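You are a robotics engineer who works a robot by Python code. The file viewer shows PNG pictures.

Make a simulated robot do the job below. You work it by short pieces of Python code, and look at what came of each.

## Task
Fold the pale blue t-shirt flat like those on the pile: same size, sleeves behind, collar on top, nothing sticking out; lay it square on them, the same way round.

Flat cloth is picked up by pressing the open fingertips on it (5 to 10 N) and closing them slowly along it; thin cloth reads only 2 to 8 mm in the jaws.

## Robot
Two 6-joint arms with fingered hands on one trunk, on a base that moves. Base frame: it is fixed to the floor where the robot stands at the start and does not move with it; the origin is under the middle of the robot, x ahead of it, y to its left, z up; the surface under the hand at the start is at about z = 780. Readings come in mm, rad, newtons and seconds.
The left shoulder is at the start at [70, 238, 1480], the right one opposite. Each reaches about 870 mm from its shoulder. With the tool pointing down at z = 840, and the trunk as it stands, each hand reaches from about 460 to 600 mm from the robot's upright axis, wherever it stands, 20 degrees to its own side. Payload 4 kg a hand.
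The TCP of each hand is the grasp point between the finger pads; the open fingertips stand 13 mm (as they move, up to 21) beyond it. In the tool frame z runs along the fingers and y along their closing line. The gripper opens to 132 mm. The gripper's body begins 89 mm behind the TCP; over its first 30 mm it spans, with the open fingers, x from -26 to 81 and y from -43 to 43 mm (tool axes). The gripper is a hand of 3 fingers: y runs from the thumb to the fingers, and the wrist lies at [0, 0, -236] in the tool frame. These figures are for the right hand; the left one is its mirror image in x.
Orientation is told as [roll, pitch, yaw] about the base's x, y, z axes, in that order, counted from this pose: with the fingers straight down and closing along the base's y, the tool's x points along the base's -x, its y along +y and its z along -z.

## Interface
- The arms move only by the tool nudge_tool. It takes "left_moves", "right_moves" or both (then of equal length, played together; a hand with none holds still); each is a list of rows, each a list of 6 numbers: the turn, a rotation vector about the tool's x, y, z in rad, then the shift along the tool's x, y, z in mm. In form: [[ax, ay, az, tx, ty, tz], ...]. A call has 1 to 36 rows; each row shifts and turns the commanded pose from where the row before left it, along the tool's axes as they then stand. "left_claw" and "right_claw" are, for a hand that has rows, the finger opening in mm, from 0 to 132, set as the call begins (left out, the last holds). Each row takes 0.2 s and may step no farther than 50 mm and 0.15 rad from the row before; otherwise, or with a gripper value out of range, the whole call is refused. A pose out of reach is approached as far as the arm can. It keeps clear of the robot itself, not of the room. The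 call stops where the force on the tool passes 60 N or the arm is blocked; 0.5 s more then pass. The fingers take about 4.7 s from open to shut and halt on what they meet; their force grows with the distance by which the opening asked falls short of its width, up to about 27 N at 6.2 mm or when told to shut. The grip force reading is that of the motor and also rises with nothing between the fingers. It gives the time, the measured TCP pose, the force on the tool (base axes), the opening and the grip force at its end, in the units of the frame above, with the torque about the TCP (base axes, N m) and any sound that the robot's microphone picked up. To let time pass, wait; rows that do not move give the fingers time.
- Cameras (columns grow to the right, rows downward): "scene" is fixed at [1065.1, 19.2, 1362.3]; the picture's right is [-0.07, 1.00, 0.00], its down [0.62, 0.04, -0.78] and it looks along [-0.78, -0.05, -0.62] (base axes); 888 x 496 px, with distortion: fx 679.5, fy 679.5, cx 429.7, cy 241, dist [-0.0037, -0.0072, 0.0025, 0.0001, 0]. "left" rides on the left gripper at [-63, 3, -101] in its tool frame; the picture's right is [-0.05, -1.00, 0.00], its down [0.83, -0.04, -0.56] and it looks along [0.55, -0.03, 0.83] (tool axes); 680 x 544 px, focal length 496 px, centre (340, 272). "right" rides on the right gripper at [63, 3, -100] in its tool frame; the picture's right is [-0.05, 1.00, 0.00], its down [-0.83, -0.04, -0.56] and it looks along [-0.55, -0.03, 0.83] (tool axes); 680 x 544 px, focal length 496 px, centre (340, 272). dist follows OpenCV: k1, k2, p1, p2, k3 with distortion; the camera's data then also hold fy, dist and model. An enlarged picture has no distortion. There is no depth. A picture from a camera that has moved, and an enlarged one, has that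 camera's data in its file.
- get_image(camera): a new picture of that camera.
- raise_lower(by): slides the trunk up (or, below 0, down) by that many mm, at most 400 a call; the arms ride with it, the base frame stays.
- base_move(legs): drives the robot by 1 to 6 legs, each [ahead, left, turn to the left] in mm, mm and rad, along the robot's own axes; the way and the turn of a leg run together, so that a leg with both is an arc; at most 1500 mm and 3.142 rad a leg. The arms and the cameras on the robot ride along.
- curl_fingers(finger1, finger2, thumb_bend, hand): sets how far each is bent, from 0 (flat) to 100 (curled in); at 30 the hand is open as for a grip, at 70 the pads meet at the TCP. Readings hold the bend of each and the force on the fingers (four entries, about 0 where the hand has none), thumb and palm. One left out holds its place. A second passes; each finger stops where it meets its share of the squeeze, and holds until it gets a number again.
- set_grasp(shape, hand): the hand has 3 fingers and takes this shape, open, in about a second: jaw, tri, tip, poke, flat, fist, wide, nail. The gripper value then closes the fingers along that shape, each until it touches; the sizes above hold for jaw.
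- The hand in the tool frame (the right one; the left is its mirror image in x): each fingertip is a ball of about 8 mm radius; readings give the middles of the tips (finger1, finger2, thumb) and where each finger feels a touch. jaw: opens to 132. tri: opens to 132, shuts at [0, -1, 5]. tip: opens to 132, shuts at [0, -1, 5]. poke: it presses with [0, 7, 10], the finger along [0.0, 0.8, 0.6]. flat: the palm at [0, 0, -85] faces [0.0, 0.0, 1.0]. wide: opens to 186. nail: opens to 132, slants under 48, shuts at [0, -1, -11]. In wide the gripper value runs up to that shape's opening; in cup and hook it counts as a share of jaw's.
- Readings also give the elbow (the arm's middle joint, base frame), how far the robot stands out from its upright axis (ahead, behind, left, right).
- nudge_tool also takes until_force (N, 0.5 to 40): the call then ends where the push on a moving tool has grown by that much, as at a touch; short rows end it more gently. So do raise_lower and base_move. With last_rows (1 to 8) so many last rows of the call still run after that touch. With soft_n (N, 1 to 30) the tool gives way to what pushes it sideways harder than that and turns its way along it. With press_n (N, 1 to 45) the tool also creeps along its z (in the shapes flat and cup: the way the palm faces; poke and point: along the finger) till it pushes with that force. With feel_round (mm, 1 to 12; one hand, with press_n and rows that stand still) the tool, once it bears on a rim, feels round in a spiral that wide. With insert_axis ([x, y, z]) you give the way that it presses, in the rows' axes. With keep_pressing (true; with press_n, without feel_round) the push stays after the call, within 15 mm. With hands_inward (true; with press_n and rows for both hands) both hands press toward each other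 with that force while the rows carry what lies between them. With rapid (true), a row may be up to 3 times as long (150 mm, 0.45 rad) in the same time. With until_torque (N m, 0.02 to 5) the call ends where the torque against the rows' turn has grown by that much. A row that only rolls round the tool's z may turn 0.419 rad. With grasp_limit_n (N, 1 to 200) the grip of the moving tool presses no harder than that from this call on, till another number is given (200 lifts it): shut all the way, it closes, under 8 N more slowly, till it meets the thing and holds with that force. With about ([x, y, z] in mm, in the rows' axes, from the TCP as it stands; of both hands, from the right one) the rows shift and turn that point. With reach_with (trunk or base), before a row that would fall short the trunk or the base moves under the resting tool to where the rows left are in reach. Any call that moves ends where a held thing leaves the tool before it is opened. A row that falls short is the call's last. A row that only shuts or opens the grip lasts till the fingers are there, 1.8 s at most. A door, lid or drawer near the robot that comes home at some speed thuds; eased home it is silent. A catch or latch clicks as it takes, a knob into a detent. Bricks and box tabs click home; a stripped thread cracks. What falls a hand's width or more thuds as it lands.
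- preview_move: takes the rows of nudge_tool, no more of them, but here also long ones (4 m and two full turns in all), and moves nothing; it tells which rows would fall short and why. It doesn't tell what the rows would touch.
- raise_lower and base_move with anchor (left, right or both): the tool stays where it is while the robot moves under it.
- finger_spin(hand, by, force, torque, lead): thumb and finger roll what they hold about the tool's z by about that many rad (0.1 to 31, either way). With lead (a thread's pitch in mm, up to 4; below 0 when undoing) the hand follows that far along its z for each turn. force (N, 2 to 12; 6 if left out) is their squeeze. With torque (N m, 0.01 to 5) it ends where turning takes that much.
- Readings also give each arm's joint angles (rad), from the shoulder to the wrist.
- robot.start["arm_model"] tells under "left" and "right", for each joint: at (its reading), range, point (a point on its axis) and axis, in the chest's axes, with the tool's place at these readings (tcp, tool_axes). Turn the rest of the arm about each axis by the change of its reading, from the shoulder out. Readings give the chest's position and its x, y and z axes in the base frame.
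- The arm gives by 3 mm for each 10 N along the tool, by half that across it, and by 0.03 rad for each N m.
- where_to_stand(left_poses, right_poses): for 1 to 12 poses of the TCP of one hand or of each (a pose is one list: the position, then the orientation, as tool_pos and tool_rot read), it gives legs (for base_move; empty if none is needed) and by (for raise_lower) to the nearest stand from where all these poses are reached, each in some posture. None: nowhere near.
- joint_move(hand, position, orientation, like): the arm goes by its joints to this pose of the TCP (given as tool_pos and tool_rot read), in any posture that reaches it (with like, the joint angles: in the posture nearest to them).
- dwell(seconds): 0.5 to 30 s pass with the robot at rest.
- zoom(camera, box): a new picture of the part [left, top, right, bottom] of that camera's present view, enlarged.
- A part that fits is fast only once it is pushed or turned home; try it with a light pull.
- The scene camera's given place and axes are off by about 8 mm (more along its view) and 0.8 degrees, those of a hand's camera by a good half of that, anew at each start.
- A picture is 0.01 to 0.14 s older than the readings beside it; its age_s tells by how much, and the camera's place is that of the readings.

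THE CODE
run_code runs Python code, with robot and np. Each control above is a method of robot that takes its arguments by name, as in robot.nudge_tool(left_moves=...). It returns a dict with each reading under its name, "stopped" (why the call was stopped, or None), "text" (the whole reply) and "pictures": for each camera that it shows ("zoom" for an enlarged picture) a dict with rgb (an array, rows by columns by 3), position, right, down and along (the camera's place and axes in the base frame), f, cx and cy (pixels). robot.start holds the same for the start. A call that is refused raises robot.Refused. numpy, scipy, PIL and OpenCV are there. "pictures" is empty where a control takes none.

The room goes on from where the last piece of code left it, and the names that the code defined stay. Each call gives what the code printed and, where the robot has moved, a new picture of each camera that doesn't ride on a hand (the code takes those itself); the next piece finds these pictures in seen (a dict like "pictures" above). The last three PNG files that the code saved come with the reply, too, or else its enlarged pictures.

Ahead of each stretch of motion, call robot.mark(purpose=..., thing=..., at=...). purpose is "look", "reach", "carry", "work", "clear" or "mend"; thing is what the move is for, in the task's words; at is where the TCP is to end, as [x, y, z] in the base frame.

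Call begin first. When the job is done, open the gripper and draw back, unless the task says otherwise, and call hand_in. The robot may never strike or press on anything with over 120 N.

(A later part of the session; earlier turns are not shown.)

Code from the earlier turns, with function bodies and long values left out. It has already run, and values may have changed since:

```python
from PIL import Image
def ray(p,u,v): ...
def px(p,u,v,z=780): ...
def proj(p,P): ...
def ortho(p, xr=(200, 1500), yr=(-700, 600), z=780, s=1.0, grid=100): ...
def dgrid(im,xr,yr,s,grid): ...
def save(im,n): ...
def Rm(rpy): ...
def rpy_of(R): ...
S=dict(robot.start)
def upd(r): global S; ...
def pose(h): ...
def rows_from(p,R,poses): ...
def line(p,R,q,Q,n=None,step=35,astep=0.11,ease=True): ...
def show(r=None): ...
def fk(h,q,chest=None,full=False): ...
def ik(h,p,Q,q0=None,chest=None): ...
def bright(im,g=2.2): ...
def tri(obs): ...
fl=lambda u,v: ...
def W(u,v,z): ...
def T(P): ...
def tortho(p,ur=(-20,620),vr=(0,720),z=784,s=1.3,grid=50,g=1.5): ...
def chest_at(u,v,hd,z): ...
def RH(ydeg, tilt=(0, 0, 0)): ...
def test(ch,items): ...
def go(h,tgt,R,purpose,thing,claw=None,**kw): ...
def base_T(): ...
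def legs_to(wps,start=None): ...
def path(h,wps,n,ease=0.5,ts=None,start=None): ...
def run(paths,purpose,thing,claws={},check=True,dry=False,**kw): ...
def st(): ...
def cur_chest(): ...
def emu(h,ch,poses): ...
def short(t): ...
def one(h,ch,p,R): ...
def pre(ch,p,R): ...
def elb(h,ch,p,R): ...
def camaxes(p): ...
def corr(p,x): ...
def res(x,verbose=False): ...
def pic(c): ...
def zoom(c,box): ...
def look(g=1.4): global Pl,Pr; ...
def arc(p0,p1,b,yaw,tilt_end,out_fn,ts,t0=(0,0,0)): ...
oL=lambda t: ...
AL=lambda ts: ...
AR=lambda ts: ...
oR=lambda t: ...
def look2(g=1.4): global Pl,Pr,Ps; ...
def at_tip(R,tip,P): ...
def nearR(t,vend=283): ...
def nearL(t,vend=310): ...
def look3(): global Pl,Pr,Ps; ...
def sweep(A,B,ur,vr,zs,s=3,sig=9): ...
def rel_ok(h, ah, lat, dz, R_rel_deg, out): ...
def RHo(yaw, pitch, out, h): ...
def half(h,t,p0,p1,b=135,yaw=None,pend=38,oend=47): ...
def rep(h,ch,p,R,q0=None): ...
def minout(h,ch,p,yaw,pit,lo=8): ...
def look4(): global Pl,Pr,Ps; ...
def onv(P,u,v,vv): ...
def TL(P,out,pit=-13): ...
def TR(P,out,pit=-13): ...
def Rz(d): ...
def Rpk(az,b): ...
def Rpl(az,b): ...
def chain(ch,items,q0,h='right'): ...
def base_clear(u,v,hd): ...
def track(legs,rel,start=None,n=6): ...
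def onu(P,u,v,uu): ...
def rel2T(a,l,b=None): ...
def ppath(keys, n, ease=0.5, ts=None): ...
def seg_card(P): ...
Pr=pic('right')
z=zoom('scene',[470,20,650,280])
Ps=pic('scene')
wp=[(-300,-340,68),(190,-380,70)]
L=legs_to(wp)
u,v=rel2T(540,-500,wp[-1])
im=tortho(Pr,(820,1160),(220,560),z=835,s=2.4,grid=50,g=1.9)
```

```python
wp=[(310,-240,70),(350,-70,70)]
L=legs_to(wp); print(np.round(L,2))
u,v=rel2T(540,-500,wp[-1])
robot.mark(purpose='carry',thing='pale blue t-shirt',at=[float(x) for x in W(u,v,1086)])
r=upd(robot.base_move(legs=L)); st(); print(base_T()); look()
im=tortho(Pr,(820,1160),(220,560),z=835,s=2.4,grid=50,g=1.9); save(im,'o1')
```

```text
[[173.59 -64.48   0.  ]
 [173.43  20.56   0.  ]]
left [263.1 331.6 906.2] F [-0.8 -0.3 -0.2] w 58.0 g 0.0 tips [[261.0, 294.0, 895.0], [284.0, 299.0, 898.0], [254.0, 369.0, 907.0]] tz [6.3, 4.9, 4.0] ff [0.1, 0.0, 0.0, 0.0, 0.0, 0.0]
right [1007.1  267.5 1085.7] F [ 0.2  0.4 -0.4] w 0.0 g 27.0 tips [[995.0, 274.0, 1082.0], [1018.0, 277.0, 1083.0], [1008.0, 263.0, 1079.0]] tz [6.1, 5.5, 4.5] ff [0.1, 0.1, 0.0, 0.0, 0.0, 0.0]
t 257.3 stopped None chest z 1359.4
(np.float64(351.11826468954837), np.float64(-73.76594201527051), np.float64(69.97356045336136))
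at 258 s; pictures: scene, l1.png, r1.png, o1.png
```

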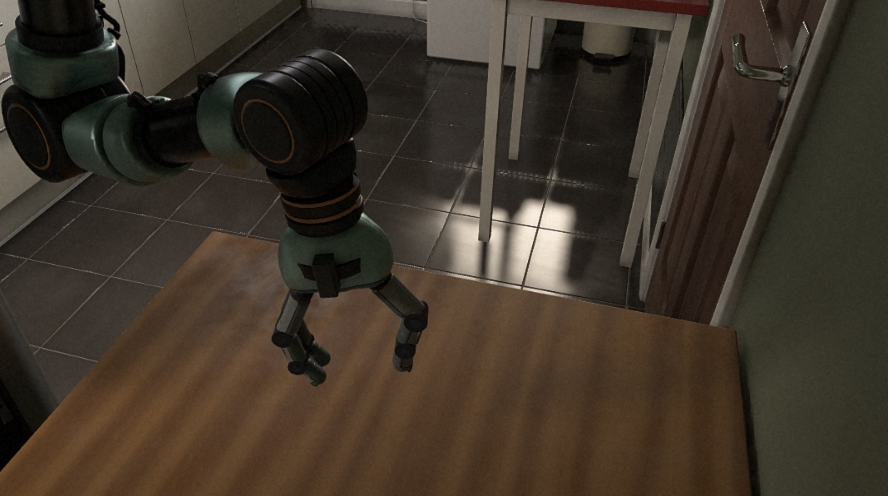

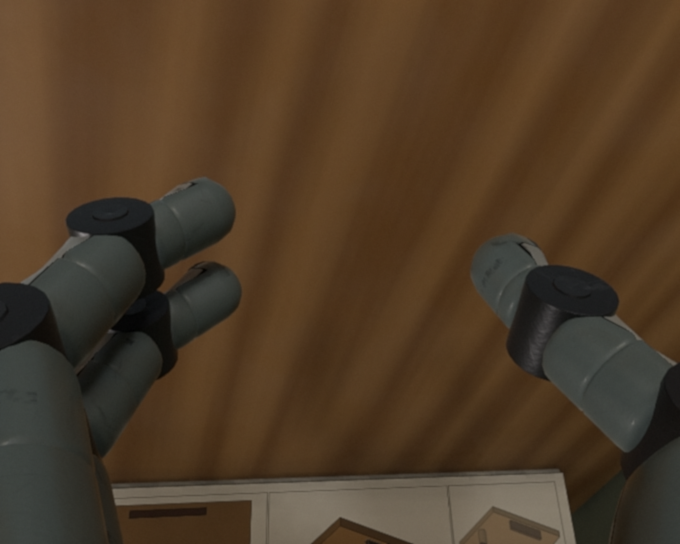

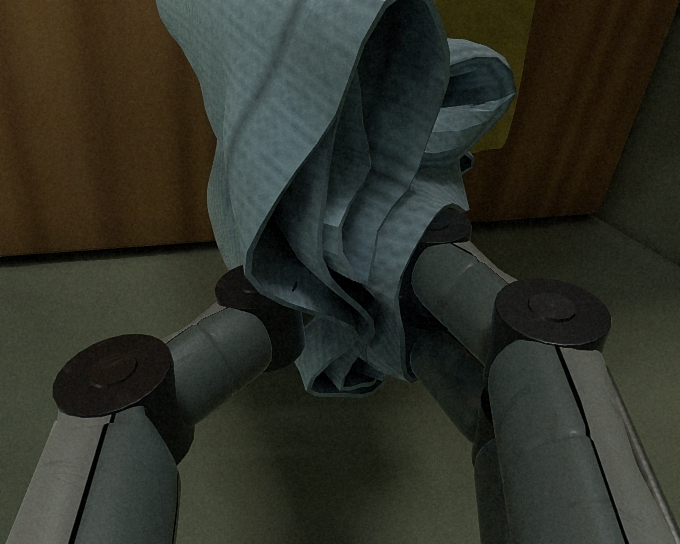

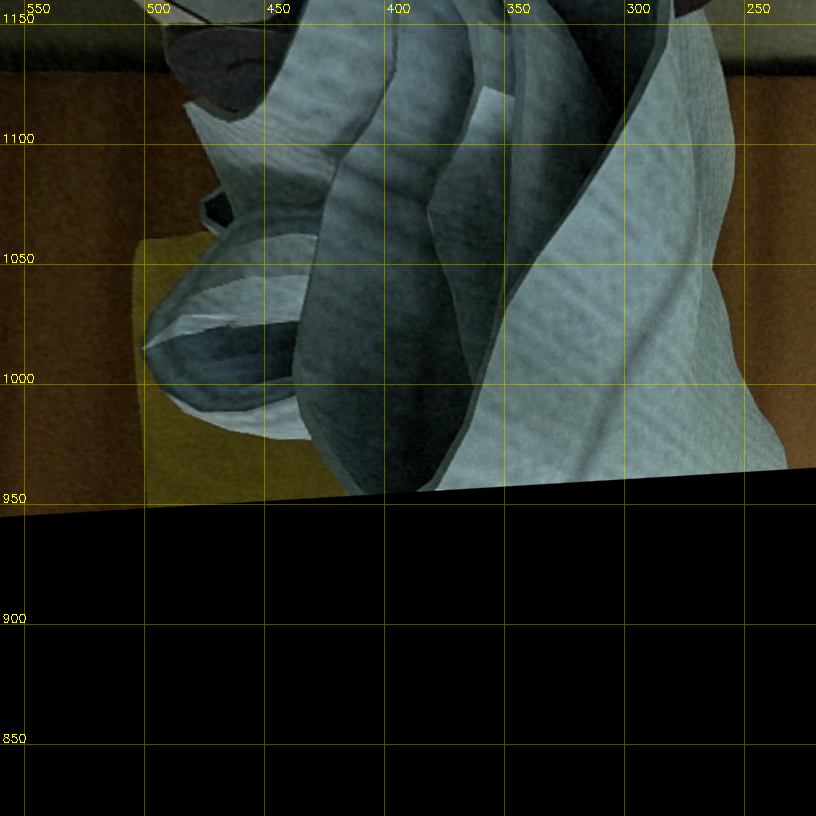

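```python
tcp0=np.array([22.5,450.7,1085.9])
for name,(x,y),us in [('bottom near',(519,270),(80,100,110)),('bottom near hemside',(504,262),(80,100,110)),('hemcorner',(604,139),(70,90,110)),('front neck',(623,146),(10,22,40)),('far shoulder',(603,65),(-30,-10))]:
    print(name,[ (onu(Ps,x,y,u)-tcp0).round() for u in us])
p=Pr
print('cam',T(p['position']).round())
```

```text
bottom near [array([  58.,   -6., -197.]), array([  78.,   -4., -180.]), array([  88.,   -3., -171.])]
bottom near hemside [array([  58.,  -23., -189.]), array([  78.,  -20., -173.]), array([  88.,  -19., -164.])]
hemcorner [array([ 48.,  57., -32.]), array([ 68.,  57., -21.]), array([ 88.,  57., -10.])]
front neck [array([-12.,  77., -70.]), array([ -0.,  77., -63.]), array([ 18.,  76., -53.])]
far shoulder [array([-52.,  44.,  -4.]), array([-32.,  44.,   4.])]
cam [ 940.  230. 1186.]
at 258 s; pictures: none, as the robot has not moved
```

```python
ax=np.array([np.cos(np.radians(95.5)),np.sin(np.radians(95.5))])
Fp=np.array([978,503.])   # pile fold edge centre
def onax(s,z,b,off=0): 
    P=Fp+ax*s+off*np.array([ax[1],-ax[0]]); return (P[0],P[1],z,95.5,b)
tp=T(pose('right')[0])
k1=[(tp[0],tp[1],tp[2],95,18),onax(-90,1075,20),onax(-10,1052,22),onax(3,1030,22)]
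p1=ppath(k1,16,ease=0.8)
def clr(ps,q0):
    q=q0
    for p,R in ps:
        q,e,mg=ik('right',p,R,q,cur_chest()); a,Q,pts=fk('right',q,cur_chest(),True); pts=[T(x) for x in pts]; tp=T(a)
        arm=np.array([pts[1]*(1-s)+pts[3]*s for s in np.linspace(0,1,8)]+[pts[3]*(1-s)+pts[5]*s for s in np.linspace(0,1,10)]+[pts[5]*(1-s)+tp*s for s in np.linspace(0,1,6)])
        print(T(p).round(),'e',round(e,1),'m',round(mg,2),'card',seg_card(arm).round(),'el',pts[3].round(),'wr',pts[5].round(),np.delete(q,2).round(2))
    return q
q=clr(p1[1::2],S['right_joint angles'])
k2=[onax(3,1030,22),onax(-2,1020,23)]+[onax(-2-184*np.sin(np.radians(a)),838+182*np.cos(np.radians(a)),b) for a,b in[(15,26),(30,34),(45,43),(60,51),(72,56),(82,58)]]
p2=ppath(k2,24,ease=0.5)
q=clr(p2[1::2],q)
run({'right':p1},'carry','pale blue t-shirt',dry=True)
```

```text
[1005.  282. 1086.] e 0.0 m 0.26 card 266.0 el [ 869.  -48. 1190.] wr [1011.  209. 1310.] [ 0.52  0.85  1.47  0.96 -1.75 -0.47]
[1000.  310. 1085.] e 0.0 m 0.23 card 265.0 el [ 857.  -13. 1183.] wr [1007.  236. 1309.] [ 0.61  0.74  1.4   0.85 -1.78 -0.51]
[ 995.  350. 1082.] e 0.0 m 0.23 card 260.0 el [ 840.   30. 1183.] wr [1002.  273. 1305.] [ 0.72  0.62  1.28  0.71 -1.78 -0.56]
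[ 989.  394. 1077.] e 0.0 m 0.28 card 232.0 el [ 823.   72. 1194.] wr [ 996.  315. 1300.] [ 0.84  0.51  1.12  0.58 -1.72 -0.62]
[ 984.  441. 1071.] e 0.0 m 0.39 card 221.0 el [ 808.  110. 1218.] wr [ 992.  357. 1292.] [ 0.97  0.41  0.9   0.47 -1.62 -0.67]
[ 980.  480. 1059.] e 0.0 m 0.55 card 233.0 el [ 797.  141. 1255.] wr [ 989.  393. 1279.] [ 1.12  0.34  0.6   0.4  -1.45 -0.73]
[ 978.  500. 1044.] e 1.6 m 0.15 card 265.0 el [ 793.  162. 1311.] wr [ 985.  410. 1263.] [ 1.31  0.31  0.19  0.35 -1.23 -0.8 ]
[ 978.  506. 1030.] e 6.3 m 0.15 card 260.0 el [ 791.  163. 1304.] wr [ 980.  411. 1248.] [ 1.29  0.3   0.19  0.35 -1.19 -0.8 ]
[ 978.  499. 1019.] e 2.5 m 0.15 card 254.0 el [ 793.  159. 1297.] wr [ 985.  404. 1236.] [ 1.27  0.31  0.19  0.38 -1.17 -0.82]
[ 980.  483. 1017.] e 5.5 m 0.0 card 262.0 el [ 800.  158. 1319.] wr [ 995.  393. 1233.] [ 1.34  0.33  0.03  0.41 -1.12 -0.89]
[ 982.  459. 1015.] e 18.7 m 0.0 card 266.0 el [ 809.  150. 1317.] wr [1012.  377. 1229.] [ 1.33  0.37  0.03  0.45 -1.16 -0.94]
[ 985.  434. 1008.] e 33.0 m 0.0 card 271.0 el [ 820.  139. 1310.] wr [1034.  352. 1215.] [ 1.3   0.42  0.03  0.55 -1.18 -1.03]
[987. 409. 996.] e 47.0 m 0.0 card 273.0 el [ 833.  122. 1297.] wr [1059.  316. 1189.] [ 1.24  0.48  0.03  0.72 -1.19 -1.17]
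[989. 385. 979.] e 56.5 m 0.0 card 270.0 el [ 844.  102. 1277.] wr [1079.  273. 1152.] [ 1.16  0.54  0.03  0.93 -1.19 -1.34]
[991. 365. 959.] e 59.8 m 0.0 card 266.0 el [ 850.   82. 1254.] wr [1089.  229. 1108.] [ 1.06  0.59  0.03  1.17 -1.18 -1.53]
[993. 347. 937.] e 57.2 m 0.0 card 260.0 el [ 850.   64. 1230.] wr [1089.  189. 1064.] [ 0.95  0.61  0.03  1.4  -1.17 -1.7 ]
[994. 335. 915.] e 50.6 m 0.0 card 255.0 el [ 847.   51. 1210.] wr [1080.  160. 1026.] [ 0.85  0.62  0.03  1.58 -1.15 -1.84]
[995. 327. 894.] e 42.3 m 0.0 card 246.0 el [ 841.   42. 1194.] wr [1069.  140.  997.] [ 0.78  0.61  0.03  1.71 -1.13 -1.93]
[995. 322. 877.] e 34.9 m 0.0 card 239.0 el [ 837.   38. 1184.] wr [1059.  130.  978.] [ 0.74  0.6   0.03  1.79 -1.11 -1.99]
[996. 320. 863.] e 28.9 m 0.0 card 233.0 el [ 833.   35. 1177.] wr [1051.  124.  966.] [ 0.71  0.59  0.03  1.83 -1.09 -2.03]
right max step 23.8 0.047
right hand would fall short: row 15, 16 (row 15: the arm is stretched; short by 8.0 mm and 0.0 rad; the last pose is in reach with the trunk moved by -50.0 mm; with reach_with the robot looks for a place from which the rows are in reach)
right fingertips at the last pose, as now bent (base frame): [[1378.0, -38.0, 1027.0], [1402.0, -41.0, 1027.0], [1389.0, -51.0, 1024.0]]
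at 261 s; pictures: scene
```

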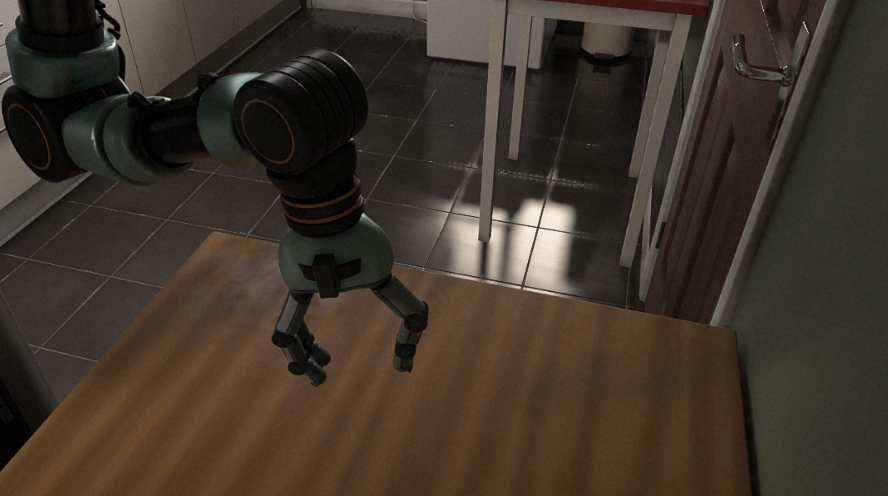

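```python
k1=[(tp[0],tp[1],tp[2],95,18),onax(-90,1075,23),onax(-12,1052,28),onax(0,1028,29)]
p1=ppath(k1,16,ease=0.8)
q=clr(p1[1::2],S['right_joint angles'])
k2=[onax(0,1028,29),onax(-5,1019,30)]+[onax(-3-184*np.sin(np.radians(a)),838+181*np.cos(np.radians(a)),b) for a,b in[(15,32),(30,38),(45,45),(60,52),(72,56),(82,58)]]
p2=ppath(k2,24,ease=0.5)
q=clr(p2[1::2],q)
run({'right':p1},'carry','pale blue t-shirt',dry=True)
```

```text
[1005.  282. 1086.] e 0.0 m 0.26 card 266.0 el [ 869.  -49. 1190.] wr [1011.  208. 1310.] [ 0.52  0.85  1.47  0.97 -1.74 -0.47]
[1000.  310. 1085.] e 0.0 m 0.24 card 265.0 el [ 857.  -16. 1183.] wr [1007.  234. 1308.] [ 0.6   0.75  1.41  0.86 -1.77 -0.51]
[ 995.  350. 1082.] e 0.0 m 0.25 card 263.0 el [ 842.   23. 1182.] wr [1002.  268. 1304.] [ 0.7   0.63  1.3   0.74 -1.75 -0.55]
[ 989.  394. 1077.] e 0.0 m 0.31 card 236.0 el [ 826.   62. 1189.] wr [ 997.  306. 1296.] [ 0.8   0.53  1.16  0.63 -1.69 -0.6 ]
[ 984.  440. 1071.] e 0.0 m 0.42 card 220.0 el [ 811.   96. 1205.] wr [ 993.  343. 1286.] [ 0.91  0.44  0.97  0.55 -1.58 -0.65]
[ 980.  480. 1059.] e 0.0 m 0.57 card 218.0 el [ 801.  122. 1226.] wr [ 990.  372. 1269.] [ 1.01  0.38  0.76  0.51 -1.44 -0.71]
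[ 979.  498. 1043.] e 0.0 m 0.58 card 220.0 el [ 797.  134. 1239.] wr [ 989.  385. 1250.] [ 1.06  0.35  0.61  0.5  -1.33 -0.75]
[ 978.  503. 1028.] e 0.0 m 0.48 card 221.0 el [ 795.  138. 1246.] wr [ 989.  389. 1235.] [ 1.09  0.34  0.52  0.5  -1.26 -0.79]
[ 979.  496. 1018.] e 0.0 m 0.57 card 209.0 el [ 796.  127. 1227.] wr [ 990.  378. 1222.] [ 1.02  0.36  0.61  0.55 -1.26 -0.78]
[ 980.  479. 1016.] e 0.0 m 0.7 card 201.0 el [ 800.  107. 1203.] wr [ 992.  358. 1218.] [ 0.92  0.39  0.76  0.6  -1.31 -0.75]
[ 983.  456. 1013.] e 0.0 m 0.66 card 202.0 el [ 805.   80. 1180.] wr [ 994.  332. 1214.] [ 0.8   0.44  0.92  0.67 -1.34 -0.72]
[ 985.  432. 1006.] e 0.0 m 0.69 card 211.0 el [ 812.   45. 1160.] wr [ 998.  299. 1201.] [ 0.68  0.5   1.06  0.77 -1.32 -0.7 ]
[987. 407. 994.] e 0.0 m 0.77 card 226.0 el [ 819.    4. 1145.] wr [1001.  261. 1180.] [ 0.54  0.58  1.17  0.91 -1.24 -0.7 ]
[990. 383. 978.] e 0.0 m 0.89 card 242.0 el [ 824.  -35. 1136.] wr [1005.  225. 1152.] [ 0.41  0.65  1.23  1.06 -1.12 -0.73]
[991. 363. 958.] e 0.0 m 1.02 card 241.0 el [ 825.  -67. 1132.] wr [1008.  192. 1120.] [ 0.29  0.7   1.25  1.22 -0.98 -0.82]
[993. 346. 936.] e 0.0 m 1.12 card 236.0 el [ 823.  -88. 1129.] wr [1011.  164. 1085.] [ 0.2   0.72  1.22  1.39 -0.87 -0.96]
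[994. 334. 914.] e 0.0 m 1.11 card 231.0 el [ 818.  -96. 1124.] wr [1013.  144. 1053.] [ 0.16  0.71  1.16  1.53 -0.8  -1.12]
[995. 326. 894.] e 0.0 m 1.04 card 227.0 el [ 813.  -96. 1119.] wr [1014.  131. 1026.] [ 0.15  0.69  1.08  1.65 -0.78 -1.27]
[996. 321. 877.] e 0.0 m 0.96 card 223.0 el [ 808.  -90. 1115.] wr [1015.  123. 1004.] [ 0.17  0.66  1.    1.73 -0.78 -1.39]
[996. 319. 863.] e 0.0 m 0.89 card 221.0 el [ 805.  -83. 1113.] wr [1015.  119.  988.] [ 0.19  0.64  0.93  1.78 -0.78 -1.48]
right max step 24.0 0.047
every row is in reach
right fingertips at the last pose, as now bent (base frame): [[1378.0, -41.0, 1026.0], [1402.0, -43.0, 1026.0], [1388.0, -53.0, 1022.0]]
at 261 s; pictures: scene
```

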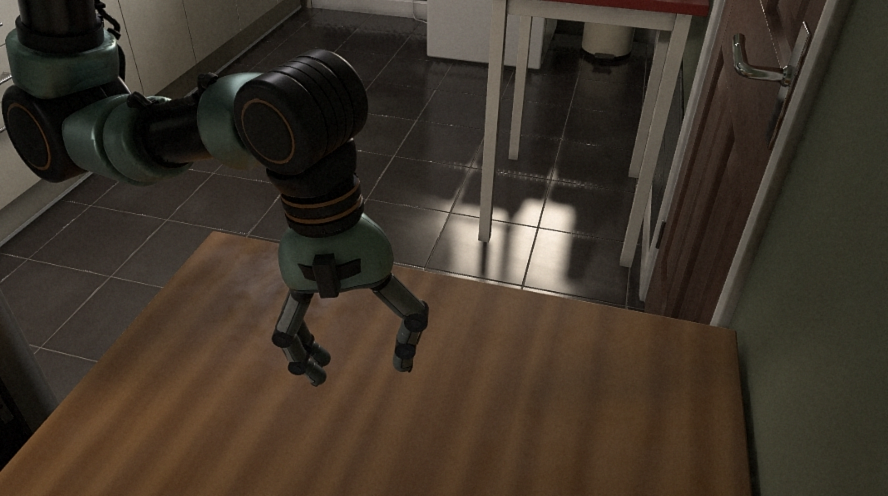

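```python
k1=[(tp[0],tp[1],tp[2],95,18),onax(-90,1076,23),onax(-12,1056,28),onax(0,1038,29)]
p1=ppath(k1,16,ease=0.9)
r=run({'right':p1},'carry','pale blue t-shirt'); st(); Pr=pic('right'); save(bright(Pr['rgb'],1.7),'r1')
```

```text
left [262.7 331.8 906. ] F [-0.7  0.   0. ] w 58.0 g 0.1 tips [[261.0, 294.0, 895.0], [284.0, 299.0, 898.0], [254.0, 369.0, 907.0]] tz [6.3, 4.9, 4.0] ff [0.0, 0.1, 0.1, 0.0, 0.0, 0.0]
right [ 977.4  502.4 1038.9] F [ 0.2  0.4 -0.7] w 0.0 g 27.1 tips [[965.0, 510.0, 1037.0], [989.0, 512.0, 1037.0], [978.0, 499.0, 1032.0]] tz [6.1, 5.5, 4.5] ff [0.1, 0.0, 0.0, 0.1, 0.0, 0.0]
t 265.2 stopped None chest z 1359.4
at 266 s; pictures: scene, r1.png
```

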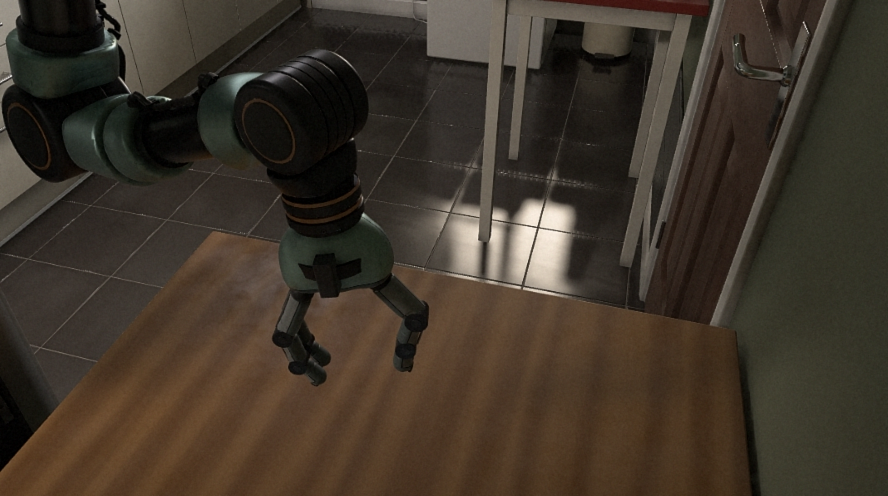

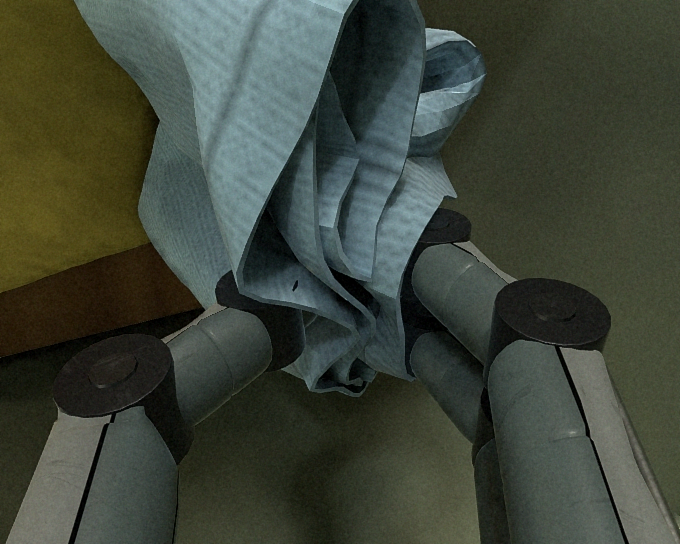

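```python
for (x,y) in [(140,210),(143,180),(158,120),(135,80),(80,0),(150,245)]:
    print((x,y),[T(px(Pr,x,y,z)).round() for z in (838,855,880)])
for (x,y) in [(0,293),(150,244)]: print('yellow',T(px(Pr,x,y,835)).round())
print(T(Pr['position']).round())
z=zoom('right',[0,0,340,300]); save(bright(z['rgb'],1.8),'z1')
```

```text
(140, 210) [array([1038.,  480.,  838.]), array([1030.,  478.,  855.]), array([1019.,  476.,  880.])]
(143, 180) [array([1019.,  485.,  838.]), array([1013.,  483.,  855.]), array([1004.,  480.,  880.])]
(158, 120) [array([986., 498., 838.]), array([982., 495., 855.]), array([975., 491., 880.])]
(135, 80) [array([964., 490., 838.]), array([961., 487., 855.]), array([957., 484., 880.])]
(80, 0) [array([927., 471., 838.]), array([926., 470., 855.]), array([925., 468., 880.])]
(150, 245) [array([1062.,  482.,  838.]), array([1053.,  480.,  855.]), array([1040.,  477.,  880.])]
yellow [1075.  398.  835.]
yellow [1063.  482.  835.]
[ 911.  450. 1132.]
at 266 s; pictures: z1.png
```

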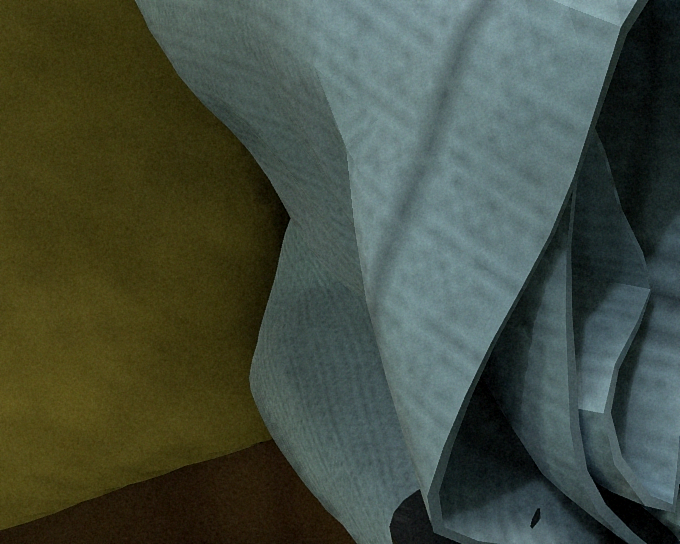

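```python
k2=[onax(0,1038,29),onax(-9,1022,30)]+[onax(-3-186*np.sin(np.radians(a)),838+183*np.cos(np.radians(a)),b) for a,b in[(17,32),(30,38),(45,45),(60,52),(72,56)]]
p2=ppath(k2,24,ease=0.6)
r=run({'right':p2},'carry','pale blue t-shirt'); st(); Pr=pic('right'); save(bright(Pr['rgb'],1.7),'r1')
```

```text
left [263.  331.7 906.1] F [-0.5 -0.2  0. ] w 58.0 g 0.1 tips [[261.0, 294.0, 895.0], [284.0, 299.0, 898.0], [254.0, 369.0, 907.0]] tz [6.3, 4.9, 4.0] ff [0.1, 0.1, 0.0, 0.0, 0.0, 0.0]
right [995.  324.1 893.8] F [ 0.3  0.5 -0.2] w 0.0 g 27.5 tips [[983.0, 332.0, 896.0], [1007.0, 334.0, 896.0], [995.0, 325.0, 888.0]] tz [6.1, 5.5, 3.7] ff [0.0, 0.1, 0.1, 0.0, 0.1, 0.0]
t 271.4 stopped None chest z 1359.4
at 272 s; pictures: scene, r1.png
```

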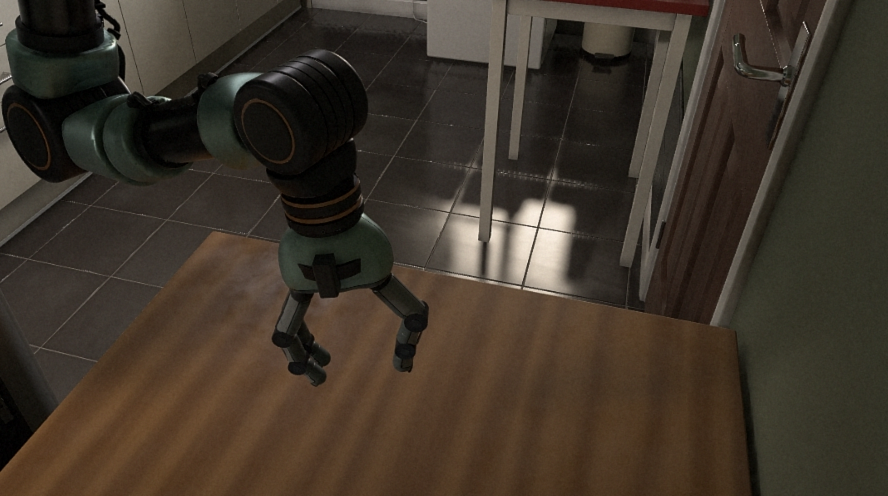

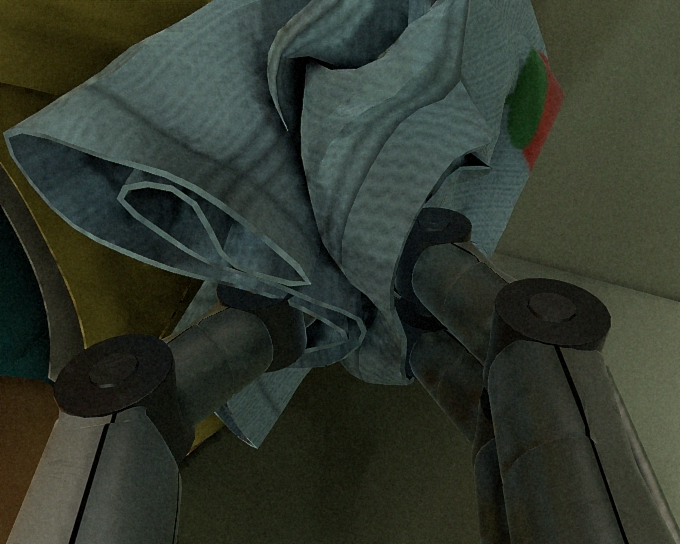

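```python
PrB=Pr
print(T(Pr['position']).round())
for (x,y) in [(5,135),(60,205),(310,283),(255,447),(216,413),(287,130),(300,57),(490,165),(565,95),(150,35)]:
    print((x,y),[T(px(Pr,x,y,z)).round() for z in (835,850,870,890)])
def upright(p,g=1.8,scale=1.5):
    # rotate picture so that world up is up
    up=np.array([0,0,1.]); a=np.degrees(np.arctan2(up@np.array(p['right']),-up@np.array(p['down'])))
    im=Image.fromarray(bright(p['rgb'],g)); im=im.resize((int(im.width*scale),int(im.height*scale)),Image.BICUBIC)
    return np.array(im.rotate(a,expand=True,resample=Image.BICUBIC))
save(upright(Pr,2.0,1.3),'u1')
```

```text
[931. 235. 955.]
(5, 135) [array([959., 284., 835.]), array([956., 278., 850.]), array([951., 270., 870.]), array([946., 262., 890.])]
(60, 205) [array([978., 291., 835.]), array([972., 284., 850.]), array([964., 275., 870.]), array([957., 265., 890.])]
(310, 283) [array([1049.,  389.,  835.]), array([1034.,  370.,  850.]), array([1015.,  344.,  870.]), array([995., 319., 890.])]
(255, 447) [array([1115.,  344.,  835.]), array([1092.,  331.,  850.]), array([1061.,  313.,  870.]), array([1031.,  294.,  890.])]
(216, 413) [array([1078.,  326.,  835.]), array([1060.,  315.,  850.]), array([1035.,  300.,  870.]), array([1011.,  285.,  890.])]
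(287, 130) [array([977., 378., 835.]), array([971., 360., 850.]), array([964., 336., 870.]), array([956., 313., 890.])]
(300, 57) [array([953., 387., 835.]), array([950., 368., 850.]), array([947., 343., 870.]), array([943., 318., 890.])]
(490, 165) [array([1057.,  634.,  835.]), array([1041.,  584.,  850.]), array([1020.,  518.,  870.]), array([1000.,  452.,  890.])]
(565, 95) [array([1038.,  878.,  835.]), array([1024.,  798.,  850.]), array([1007.,  691.,  870.]), array([989., 584., 890.])]
(150, 35) [array([942., 325., 835.]), array([941., 314., 850.]), array([939., 299., 870.]), array([937., 284., 890.])]
at 272 s; pictures: u1.png
```

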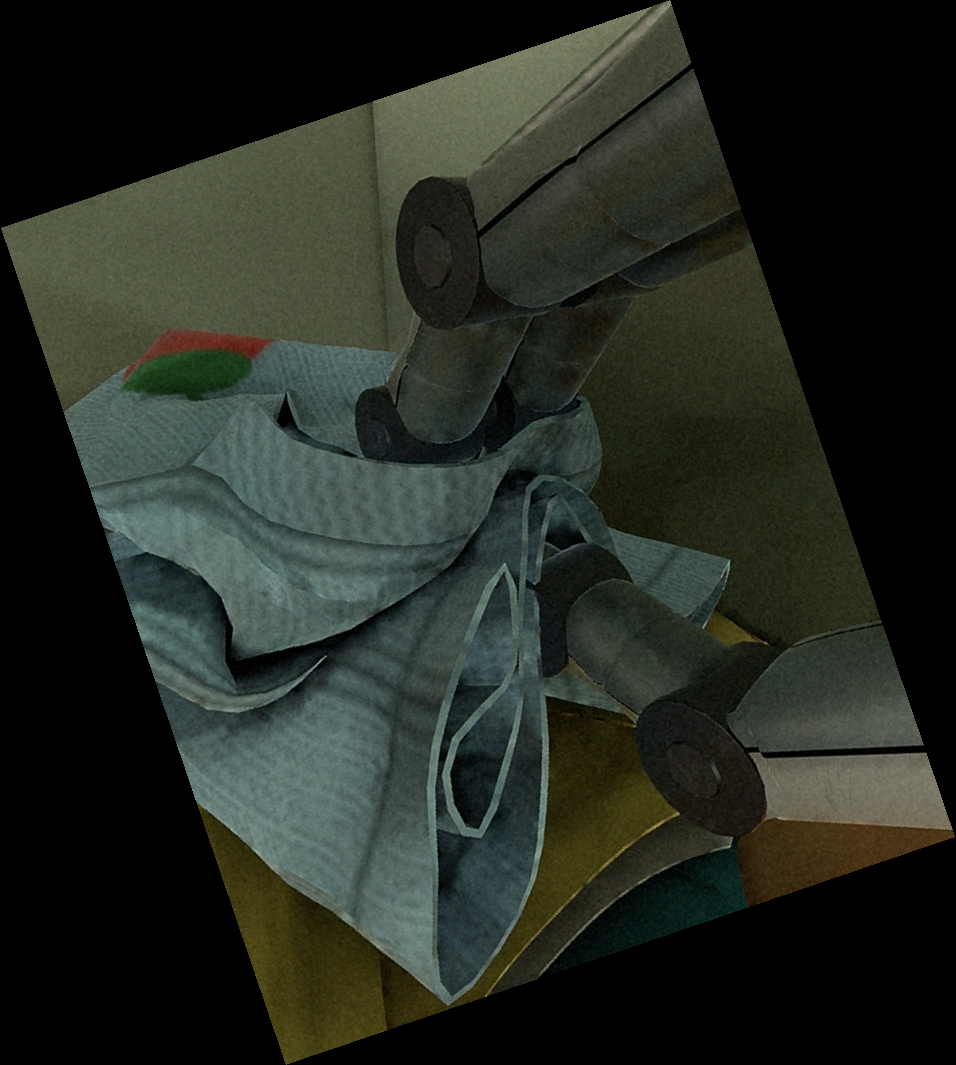

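```python
tp=T(pose('right')[0])
k=[(tp[0],tp[1],tp[2],95.5,56),(985,332,918,95.5,54),(962,333,921,93,54),(953,326,899,92,56)]
p3=ppath(k,10,ease=0.7)
r=run({'right':p3},'carry','pale blue t-shirt'); st(); Pr=pic('right'); save(upright(Pr,2.0,1.3),'u1'); save(bright(Pr['rgb'],2.0),'r1')
```

```text
left [263.  331.7 906.1] F [-0.7 -0.1 -0.1] w 58.0 g 0.1 tips [[261.0, 294.0, 895.0], [284.0, 299.0, 898.0], [254.0, 369.0, 907.0]] tz [6.3, 4.9, 4.0] ff [0.1, 0.0, 0.0, 0.0, 0.0, 0.1]
right [953.  326.2 898.6] F [-0.   0.5  0.1] w 0.0 g 27.0 tips [[941.0, 334.0, 901.0], [965.0, 335.0, 901.0], [953.0, 327.0, 893.0]] tz [6.1, 5.5, 3.7] ff [0.1, 0.0, 0.1, 0.0, 0.0, 0.0]
t 273.9 stopped None chest z 1359.4
at 274 s; pictures: scene, u1.png, r1.png
```

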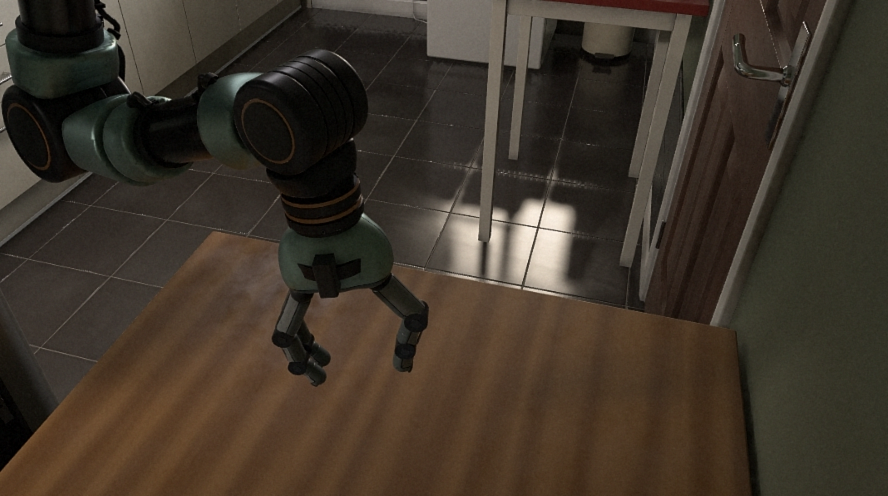

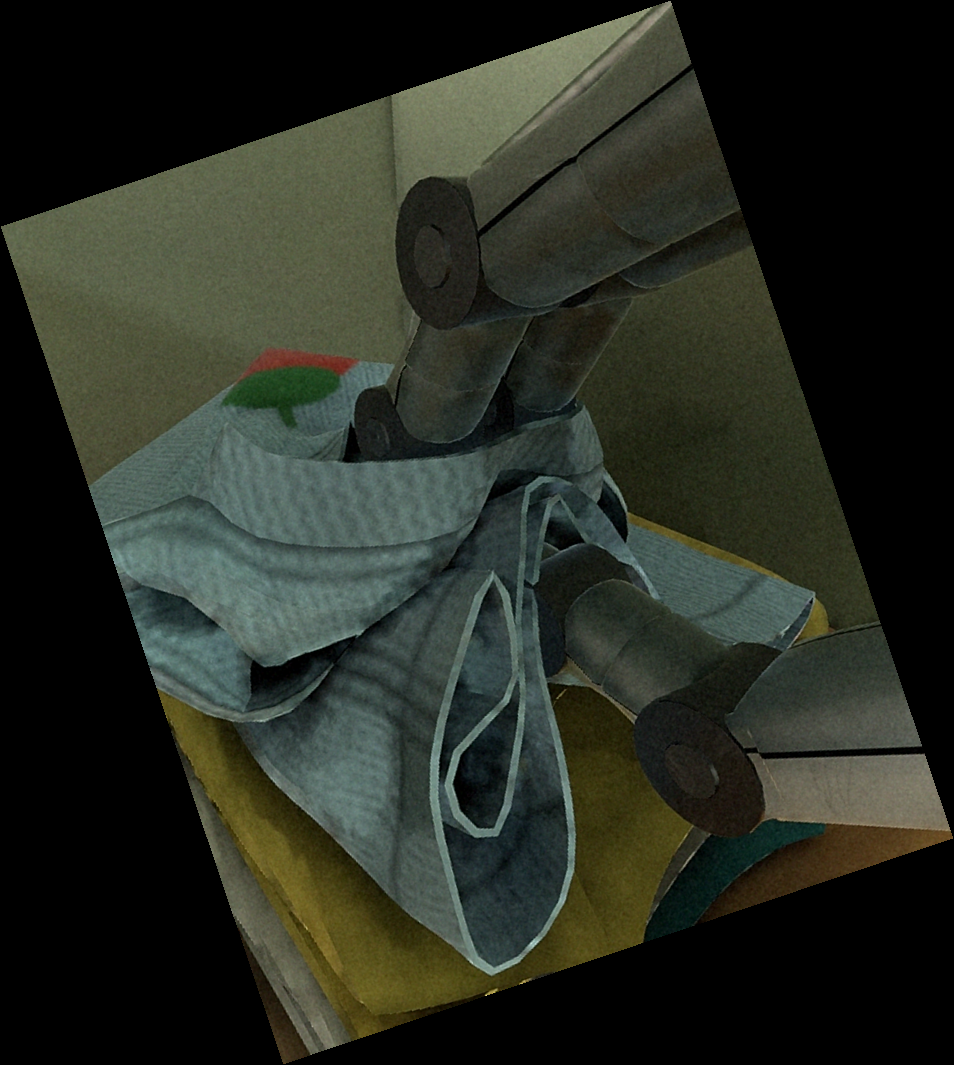

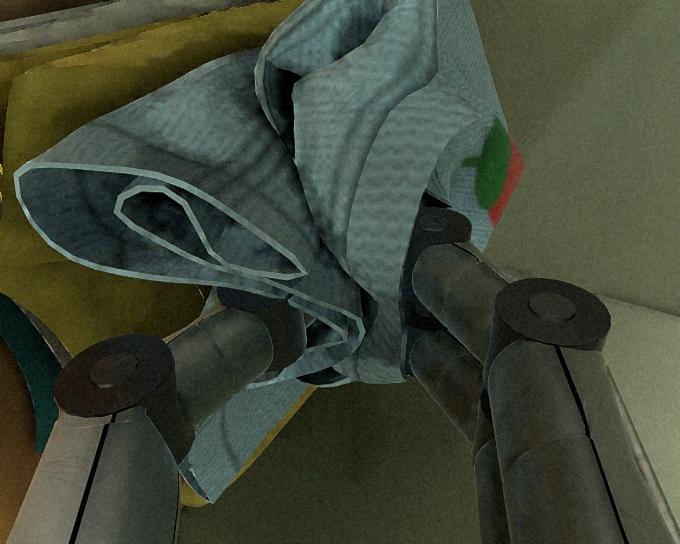

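```python
PrC=Pr
print(T(Pr['position']).round())
for (x,y) in [(17,177),(60,135),(130,100),(220,58),(255,50),(212,502),(183,465),(310,390),(292,85),(258,65),(15,85),(525,165)]:
    print((x,y),[T(px(Pr,x,y,z)).round() for z in (832,842,855,875)])
im=tortho(Pr,(860,1120),(240,520),z=835,s=3,grid=50,g=2.0); save(im,'o1')
```

```text
[884. 240. 960.]
(17, 177) [array([927., 290., 832.]), array([923., 286., 842.]), array([919., 281., 855.]), array([912., 273., 875.])]
(60, 135) [array([920., 303., 832.]), array([917., 298., 842.]), array([914., 292., 855.]), array([908., 282., 875.])]
(130, 100) [array([916., 325., 832.]), array([914., 318., 842.]), array([910., 310., 855.]), array([905., 297., 875.])]
(220, 58) [array([911., 361., 832.]), array([909., 351., 842.]), array([906., 339., 855.]), array([902., 320., 875.])]
(255, 50) [array([911., 377., 832.]), array([908., 367., 842.]), array([906., 353., 855.]), array([902., 331., 875.])]
(212, 502) [array([1093.,  316.,  832.]), array([1077.,  310.,  842.]), array([1055.,  303.,  855.]), array([1023.,  291.,  875.])]
(183, 465) [array([1057.,  308.,  832.]), array([1043.,  303.,  842.]), array([1026.,  296.,  855.]), array([999., 285., 875.])]
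(310, 390) [array([1087.,  392.,  832.]), array([1071.,  380.,  842.]), array([1051.,  365.,  855.]), array([1019.,  341.,  875.])]
(292, 85) [array([926., 396., 832.]), array([922., 384., 842.]), array([918., 368., 855.]), array([912., 344., 875.])]
(258, 65) [array([916., 378., 832.]), array([913., 367., 842.]), array([910., 353., 855.]), array([905., 332., 875.])]
(15, 85) [array([907., 297., 832.]), array([905., 292., 842.]), array([903., 287., 855.]), array([899., 278., 875.])]
(525, 165) [array([1087.,  794.,  832.]), array([1071.,  751.,  842.]), array([1050.,  695.,  855.]), array([1019.,  608.,  875.])]
at 274 s; pictures: o1.png
```

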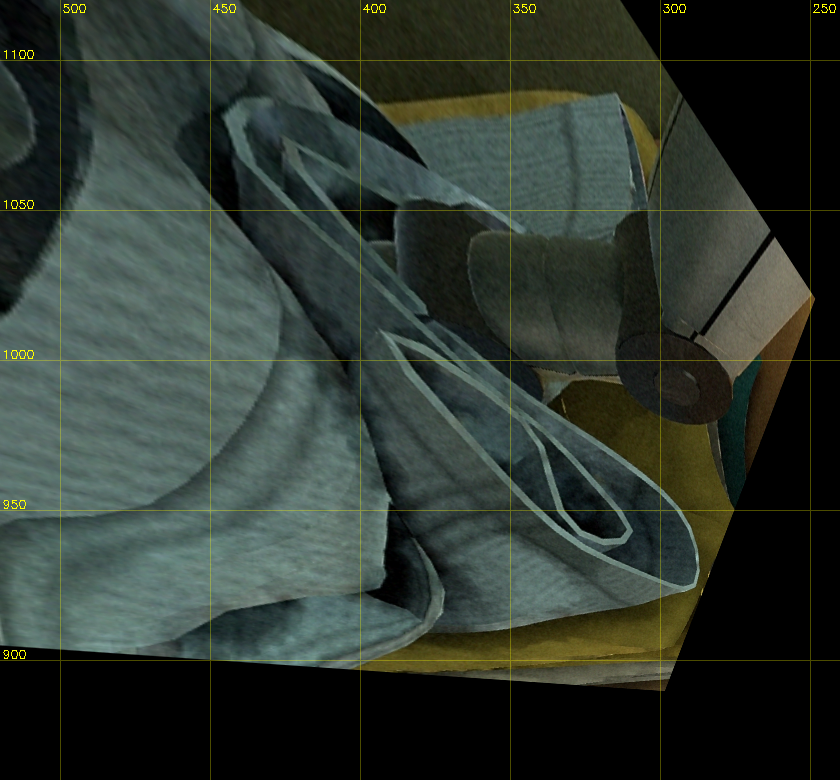

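```python
tp=T(pose('right')[0])
k=[(tp[0],tp[1],tp[2],92,56),(952,325,887,92,57),(975,322,874,94,58),(997,319,862,95.5,58)]
p3=ppath(k,10,ease=0.7)
r=run({'right':p3},'carry','pale blue t-shirt'); st(); Pr=pic('right'); save(upright(Pr,2.0,1.3),'u1')
im=tortho(Pr,(860,1120),(240,520),z=840,s=3,grid=50,g=2.0); save(im,'o1')
```

```text
left [262.4 331.4 906. ] F [-0.6 -0.2  0.2] w 58.0 g 0.1 tips [[260.0, 294.0, 895.0], [283.0, 299.0, 898.0], [253.0, 369.0, 907.0]] tz [6.3, 4.9, 4.0] ff [0.0, 0.0, 0.1, 0.0, 0.1, 0.1]
right [996.6 319.5 863.3] F [-1.7  0.7  3.2] w 0.0 g 26.3 tips [[984.0, 327.0, 866.0], [1008.0, 329.0, 866.0], [997.0, 320.0, 857.0]] tz [6.1, 5.5, 3.7] ff [0.0, 0.0, 0.0, 0.0, 0.0, 0.0]
t 276.5 stopped None chest z 1359.4
at 276 s; pictures: scene, u1.png, o1.png
```

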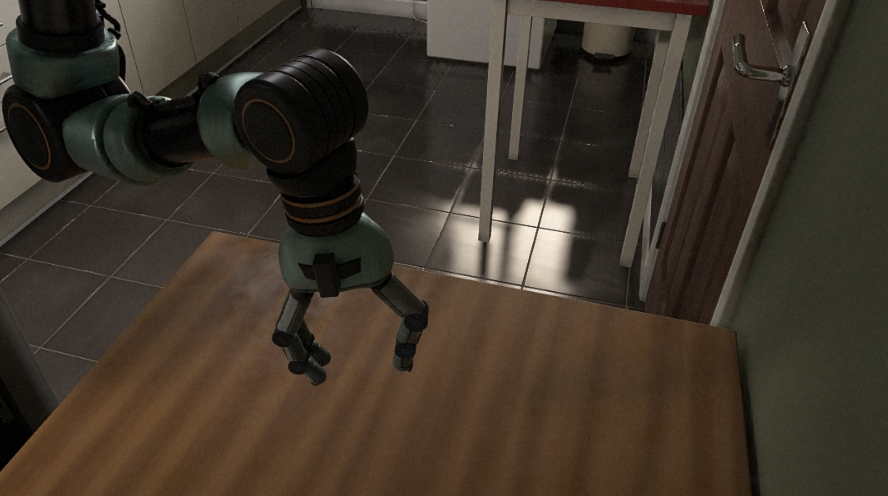

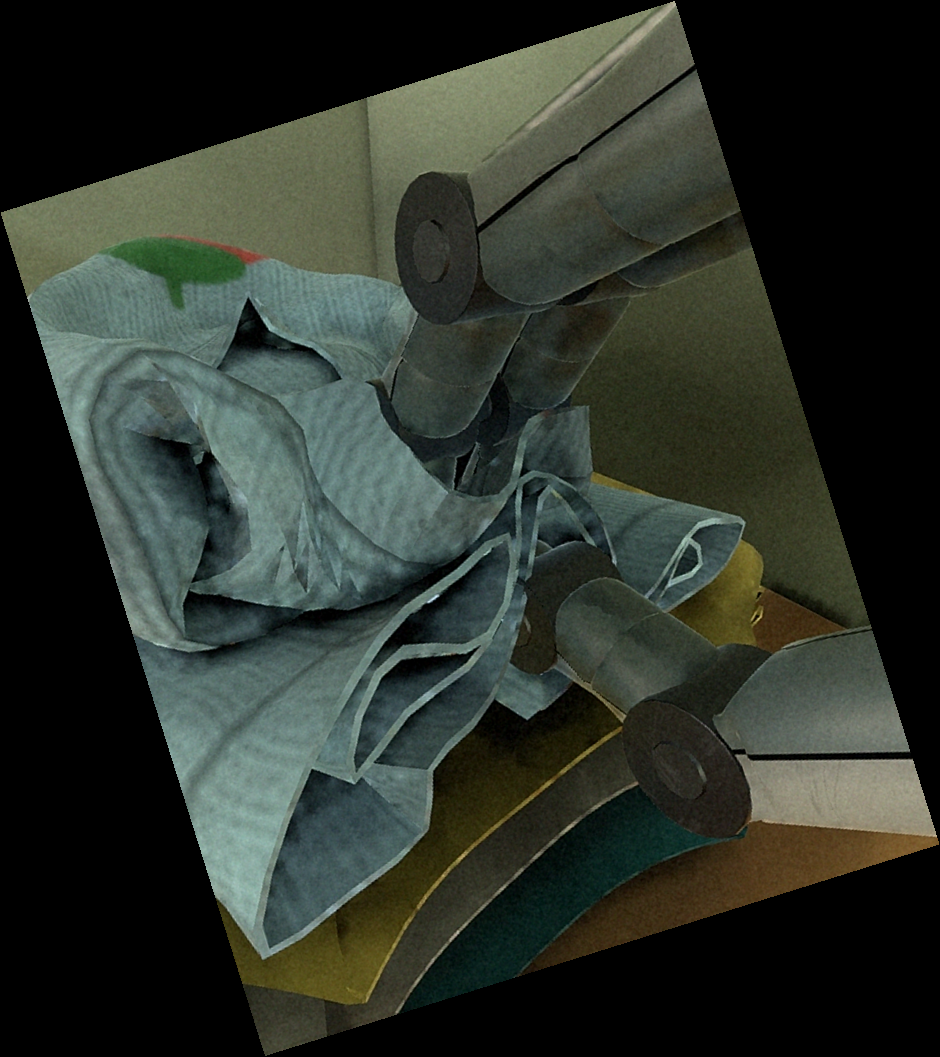

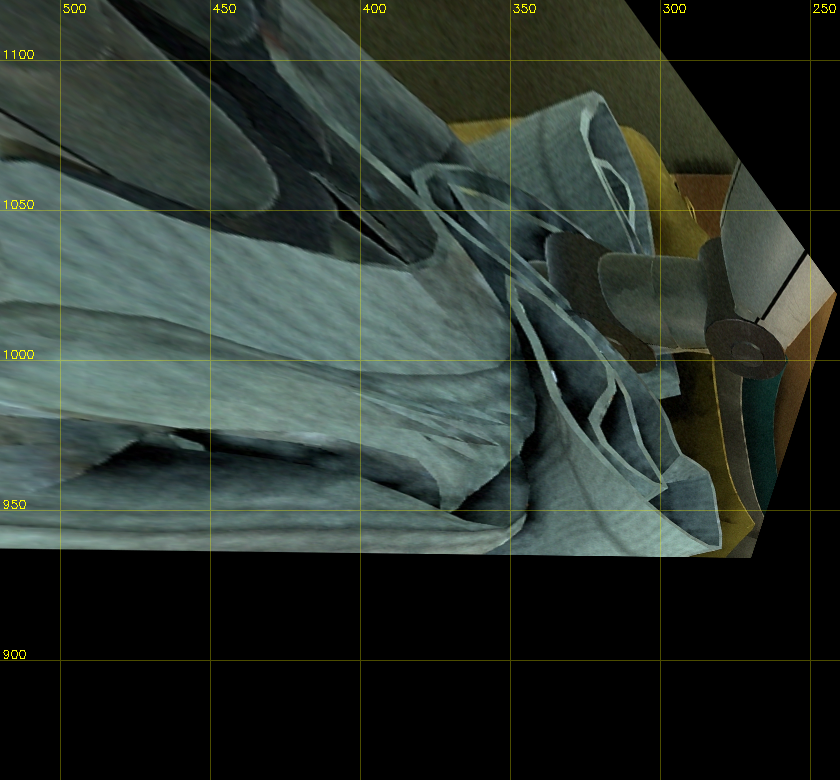

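```python
tp=T(pose('right')[0])
k=[(tp[0],tp[1],tp[2],95.5,58),(997,320,870,95.5,58),(997,319,877,95.5,58),(1000,290,879,95.5,58),(1003,255,886,95.5,56)]
p3=ppath(k,14,ease=0.0,ts=[0,0.14,0.32,0.68,1])
r=run({'right':p3},'clear','pale blue t-shirt',claws={'right':26}); st(); Pr=pic('right'); save(upright(Pr,2.0,1.3),'u1')
```

```text
left [263.  331.5 906.2] F [-0.7  0.  -0.1] w 58.0 g 0.0 tips [[261.0, 294.0, 895.0], [284.0, 299.0, 898.0], [254.0, 369.0, 907.0]] tz [6.3, 4.9, 4.0] ff [0.0, 0.0, 0.1, 0.0, 0.0, 0.1]
right [1003.4  254.8  884.7] F [ 0.2  0.6 -0.4] w 25.6 g 0.0 tips [[990.0, 269.0, 899.0], [1013.0, 271.0, 899.0], [1004.0, 246.0, 864.0]] tz [4.7, 4.5, 3.8] ff [0.0, 0.0, 0.0, 0.0, 0.0, 0.1]
t 279.6 stopped None chest z 1359.4
at 280 s; pictures: scene, u1.png
```

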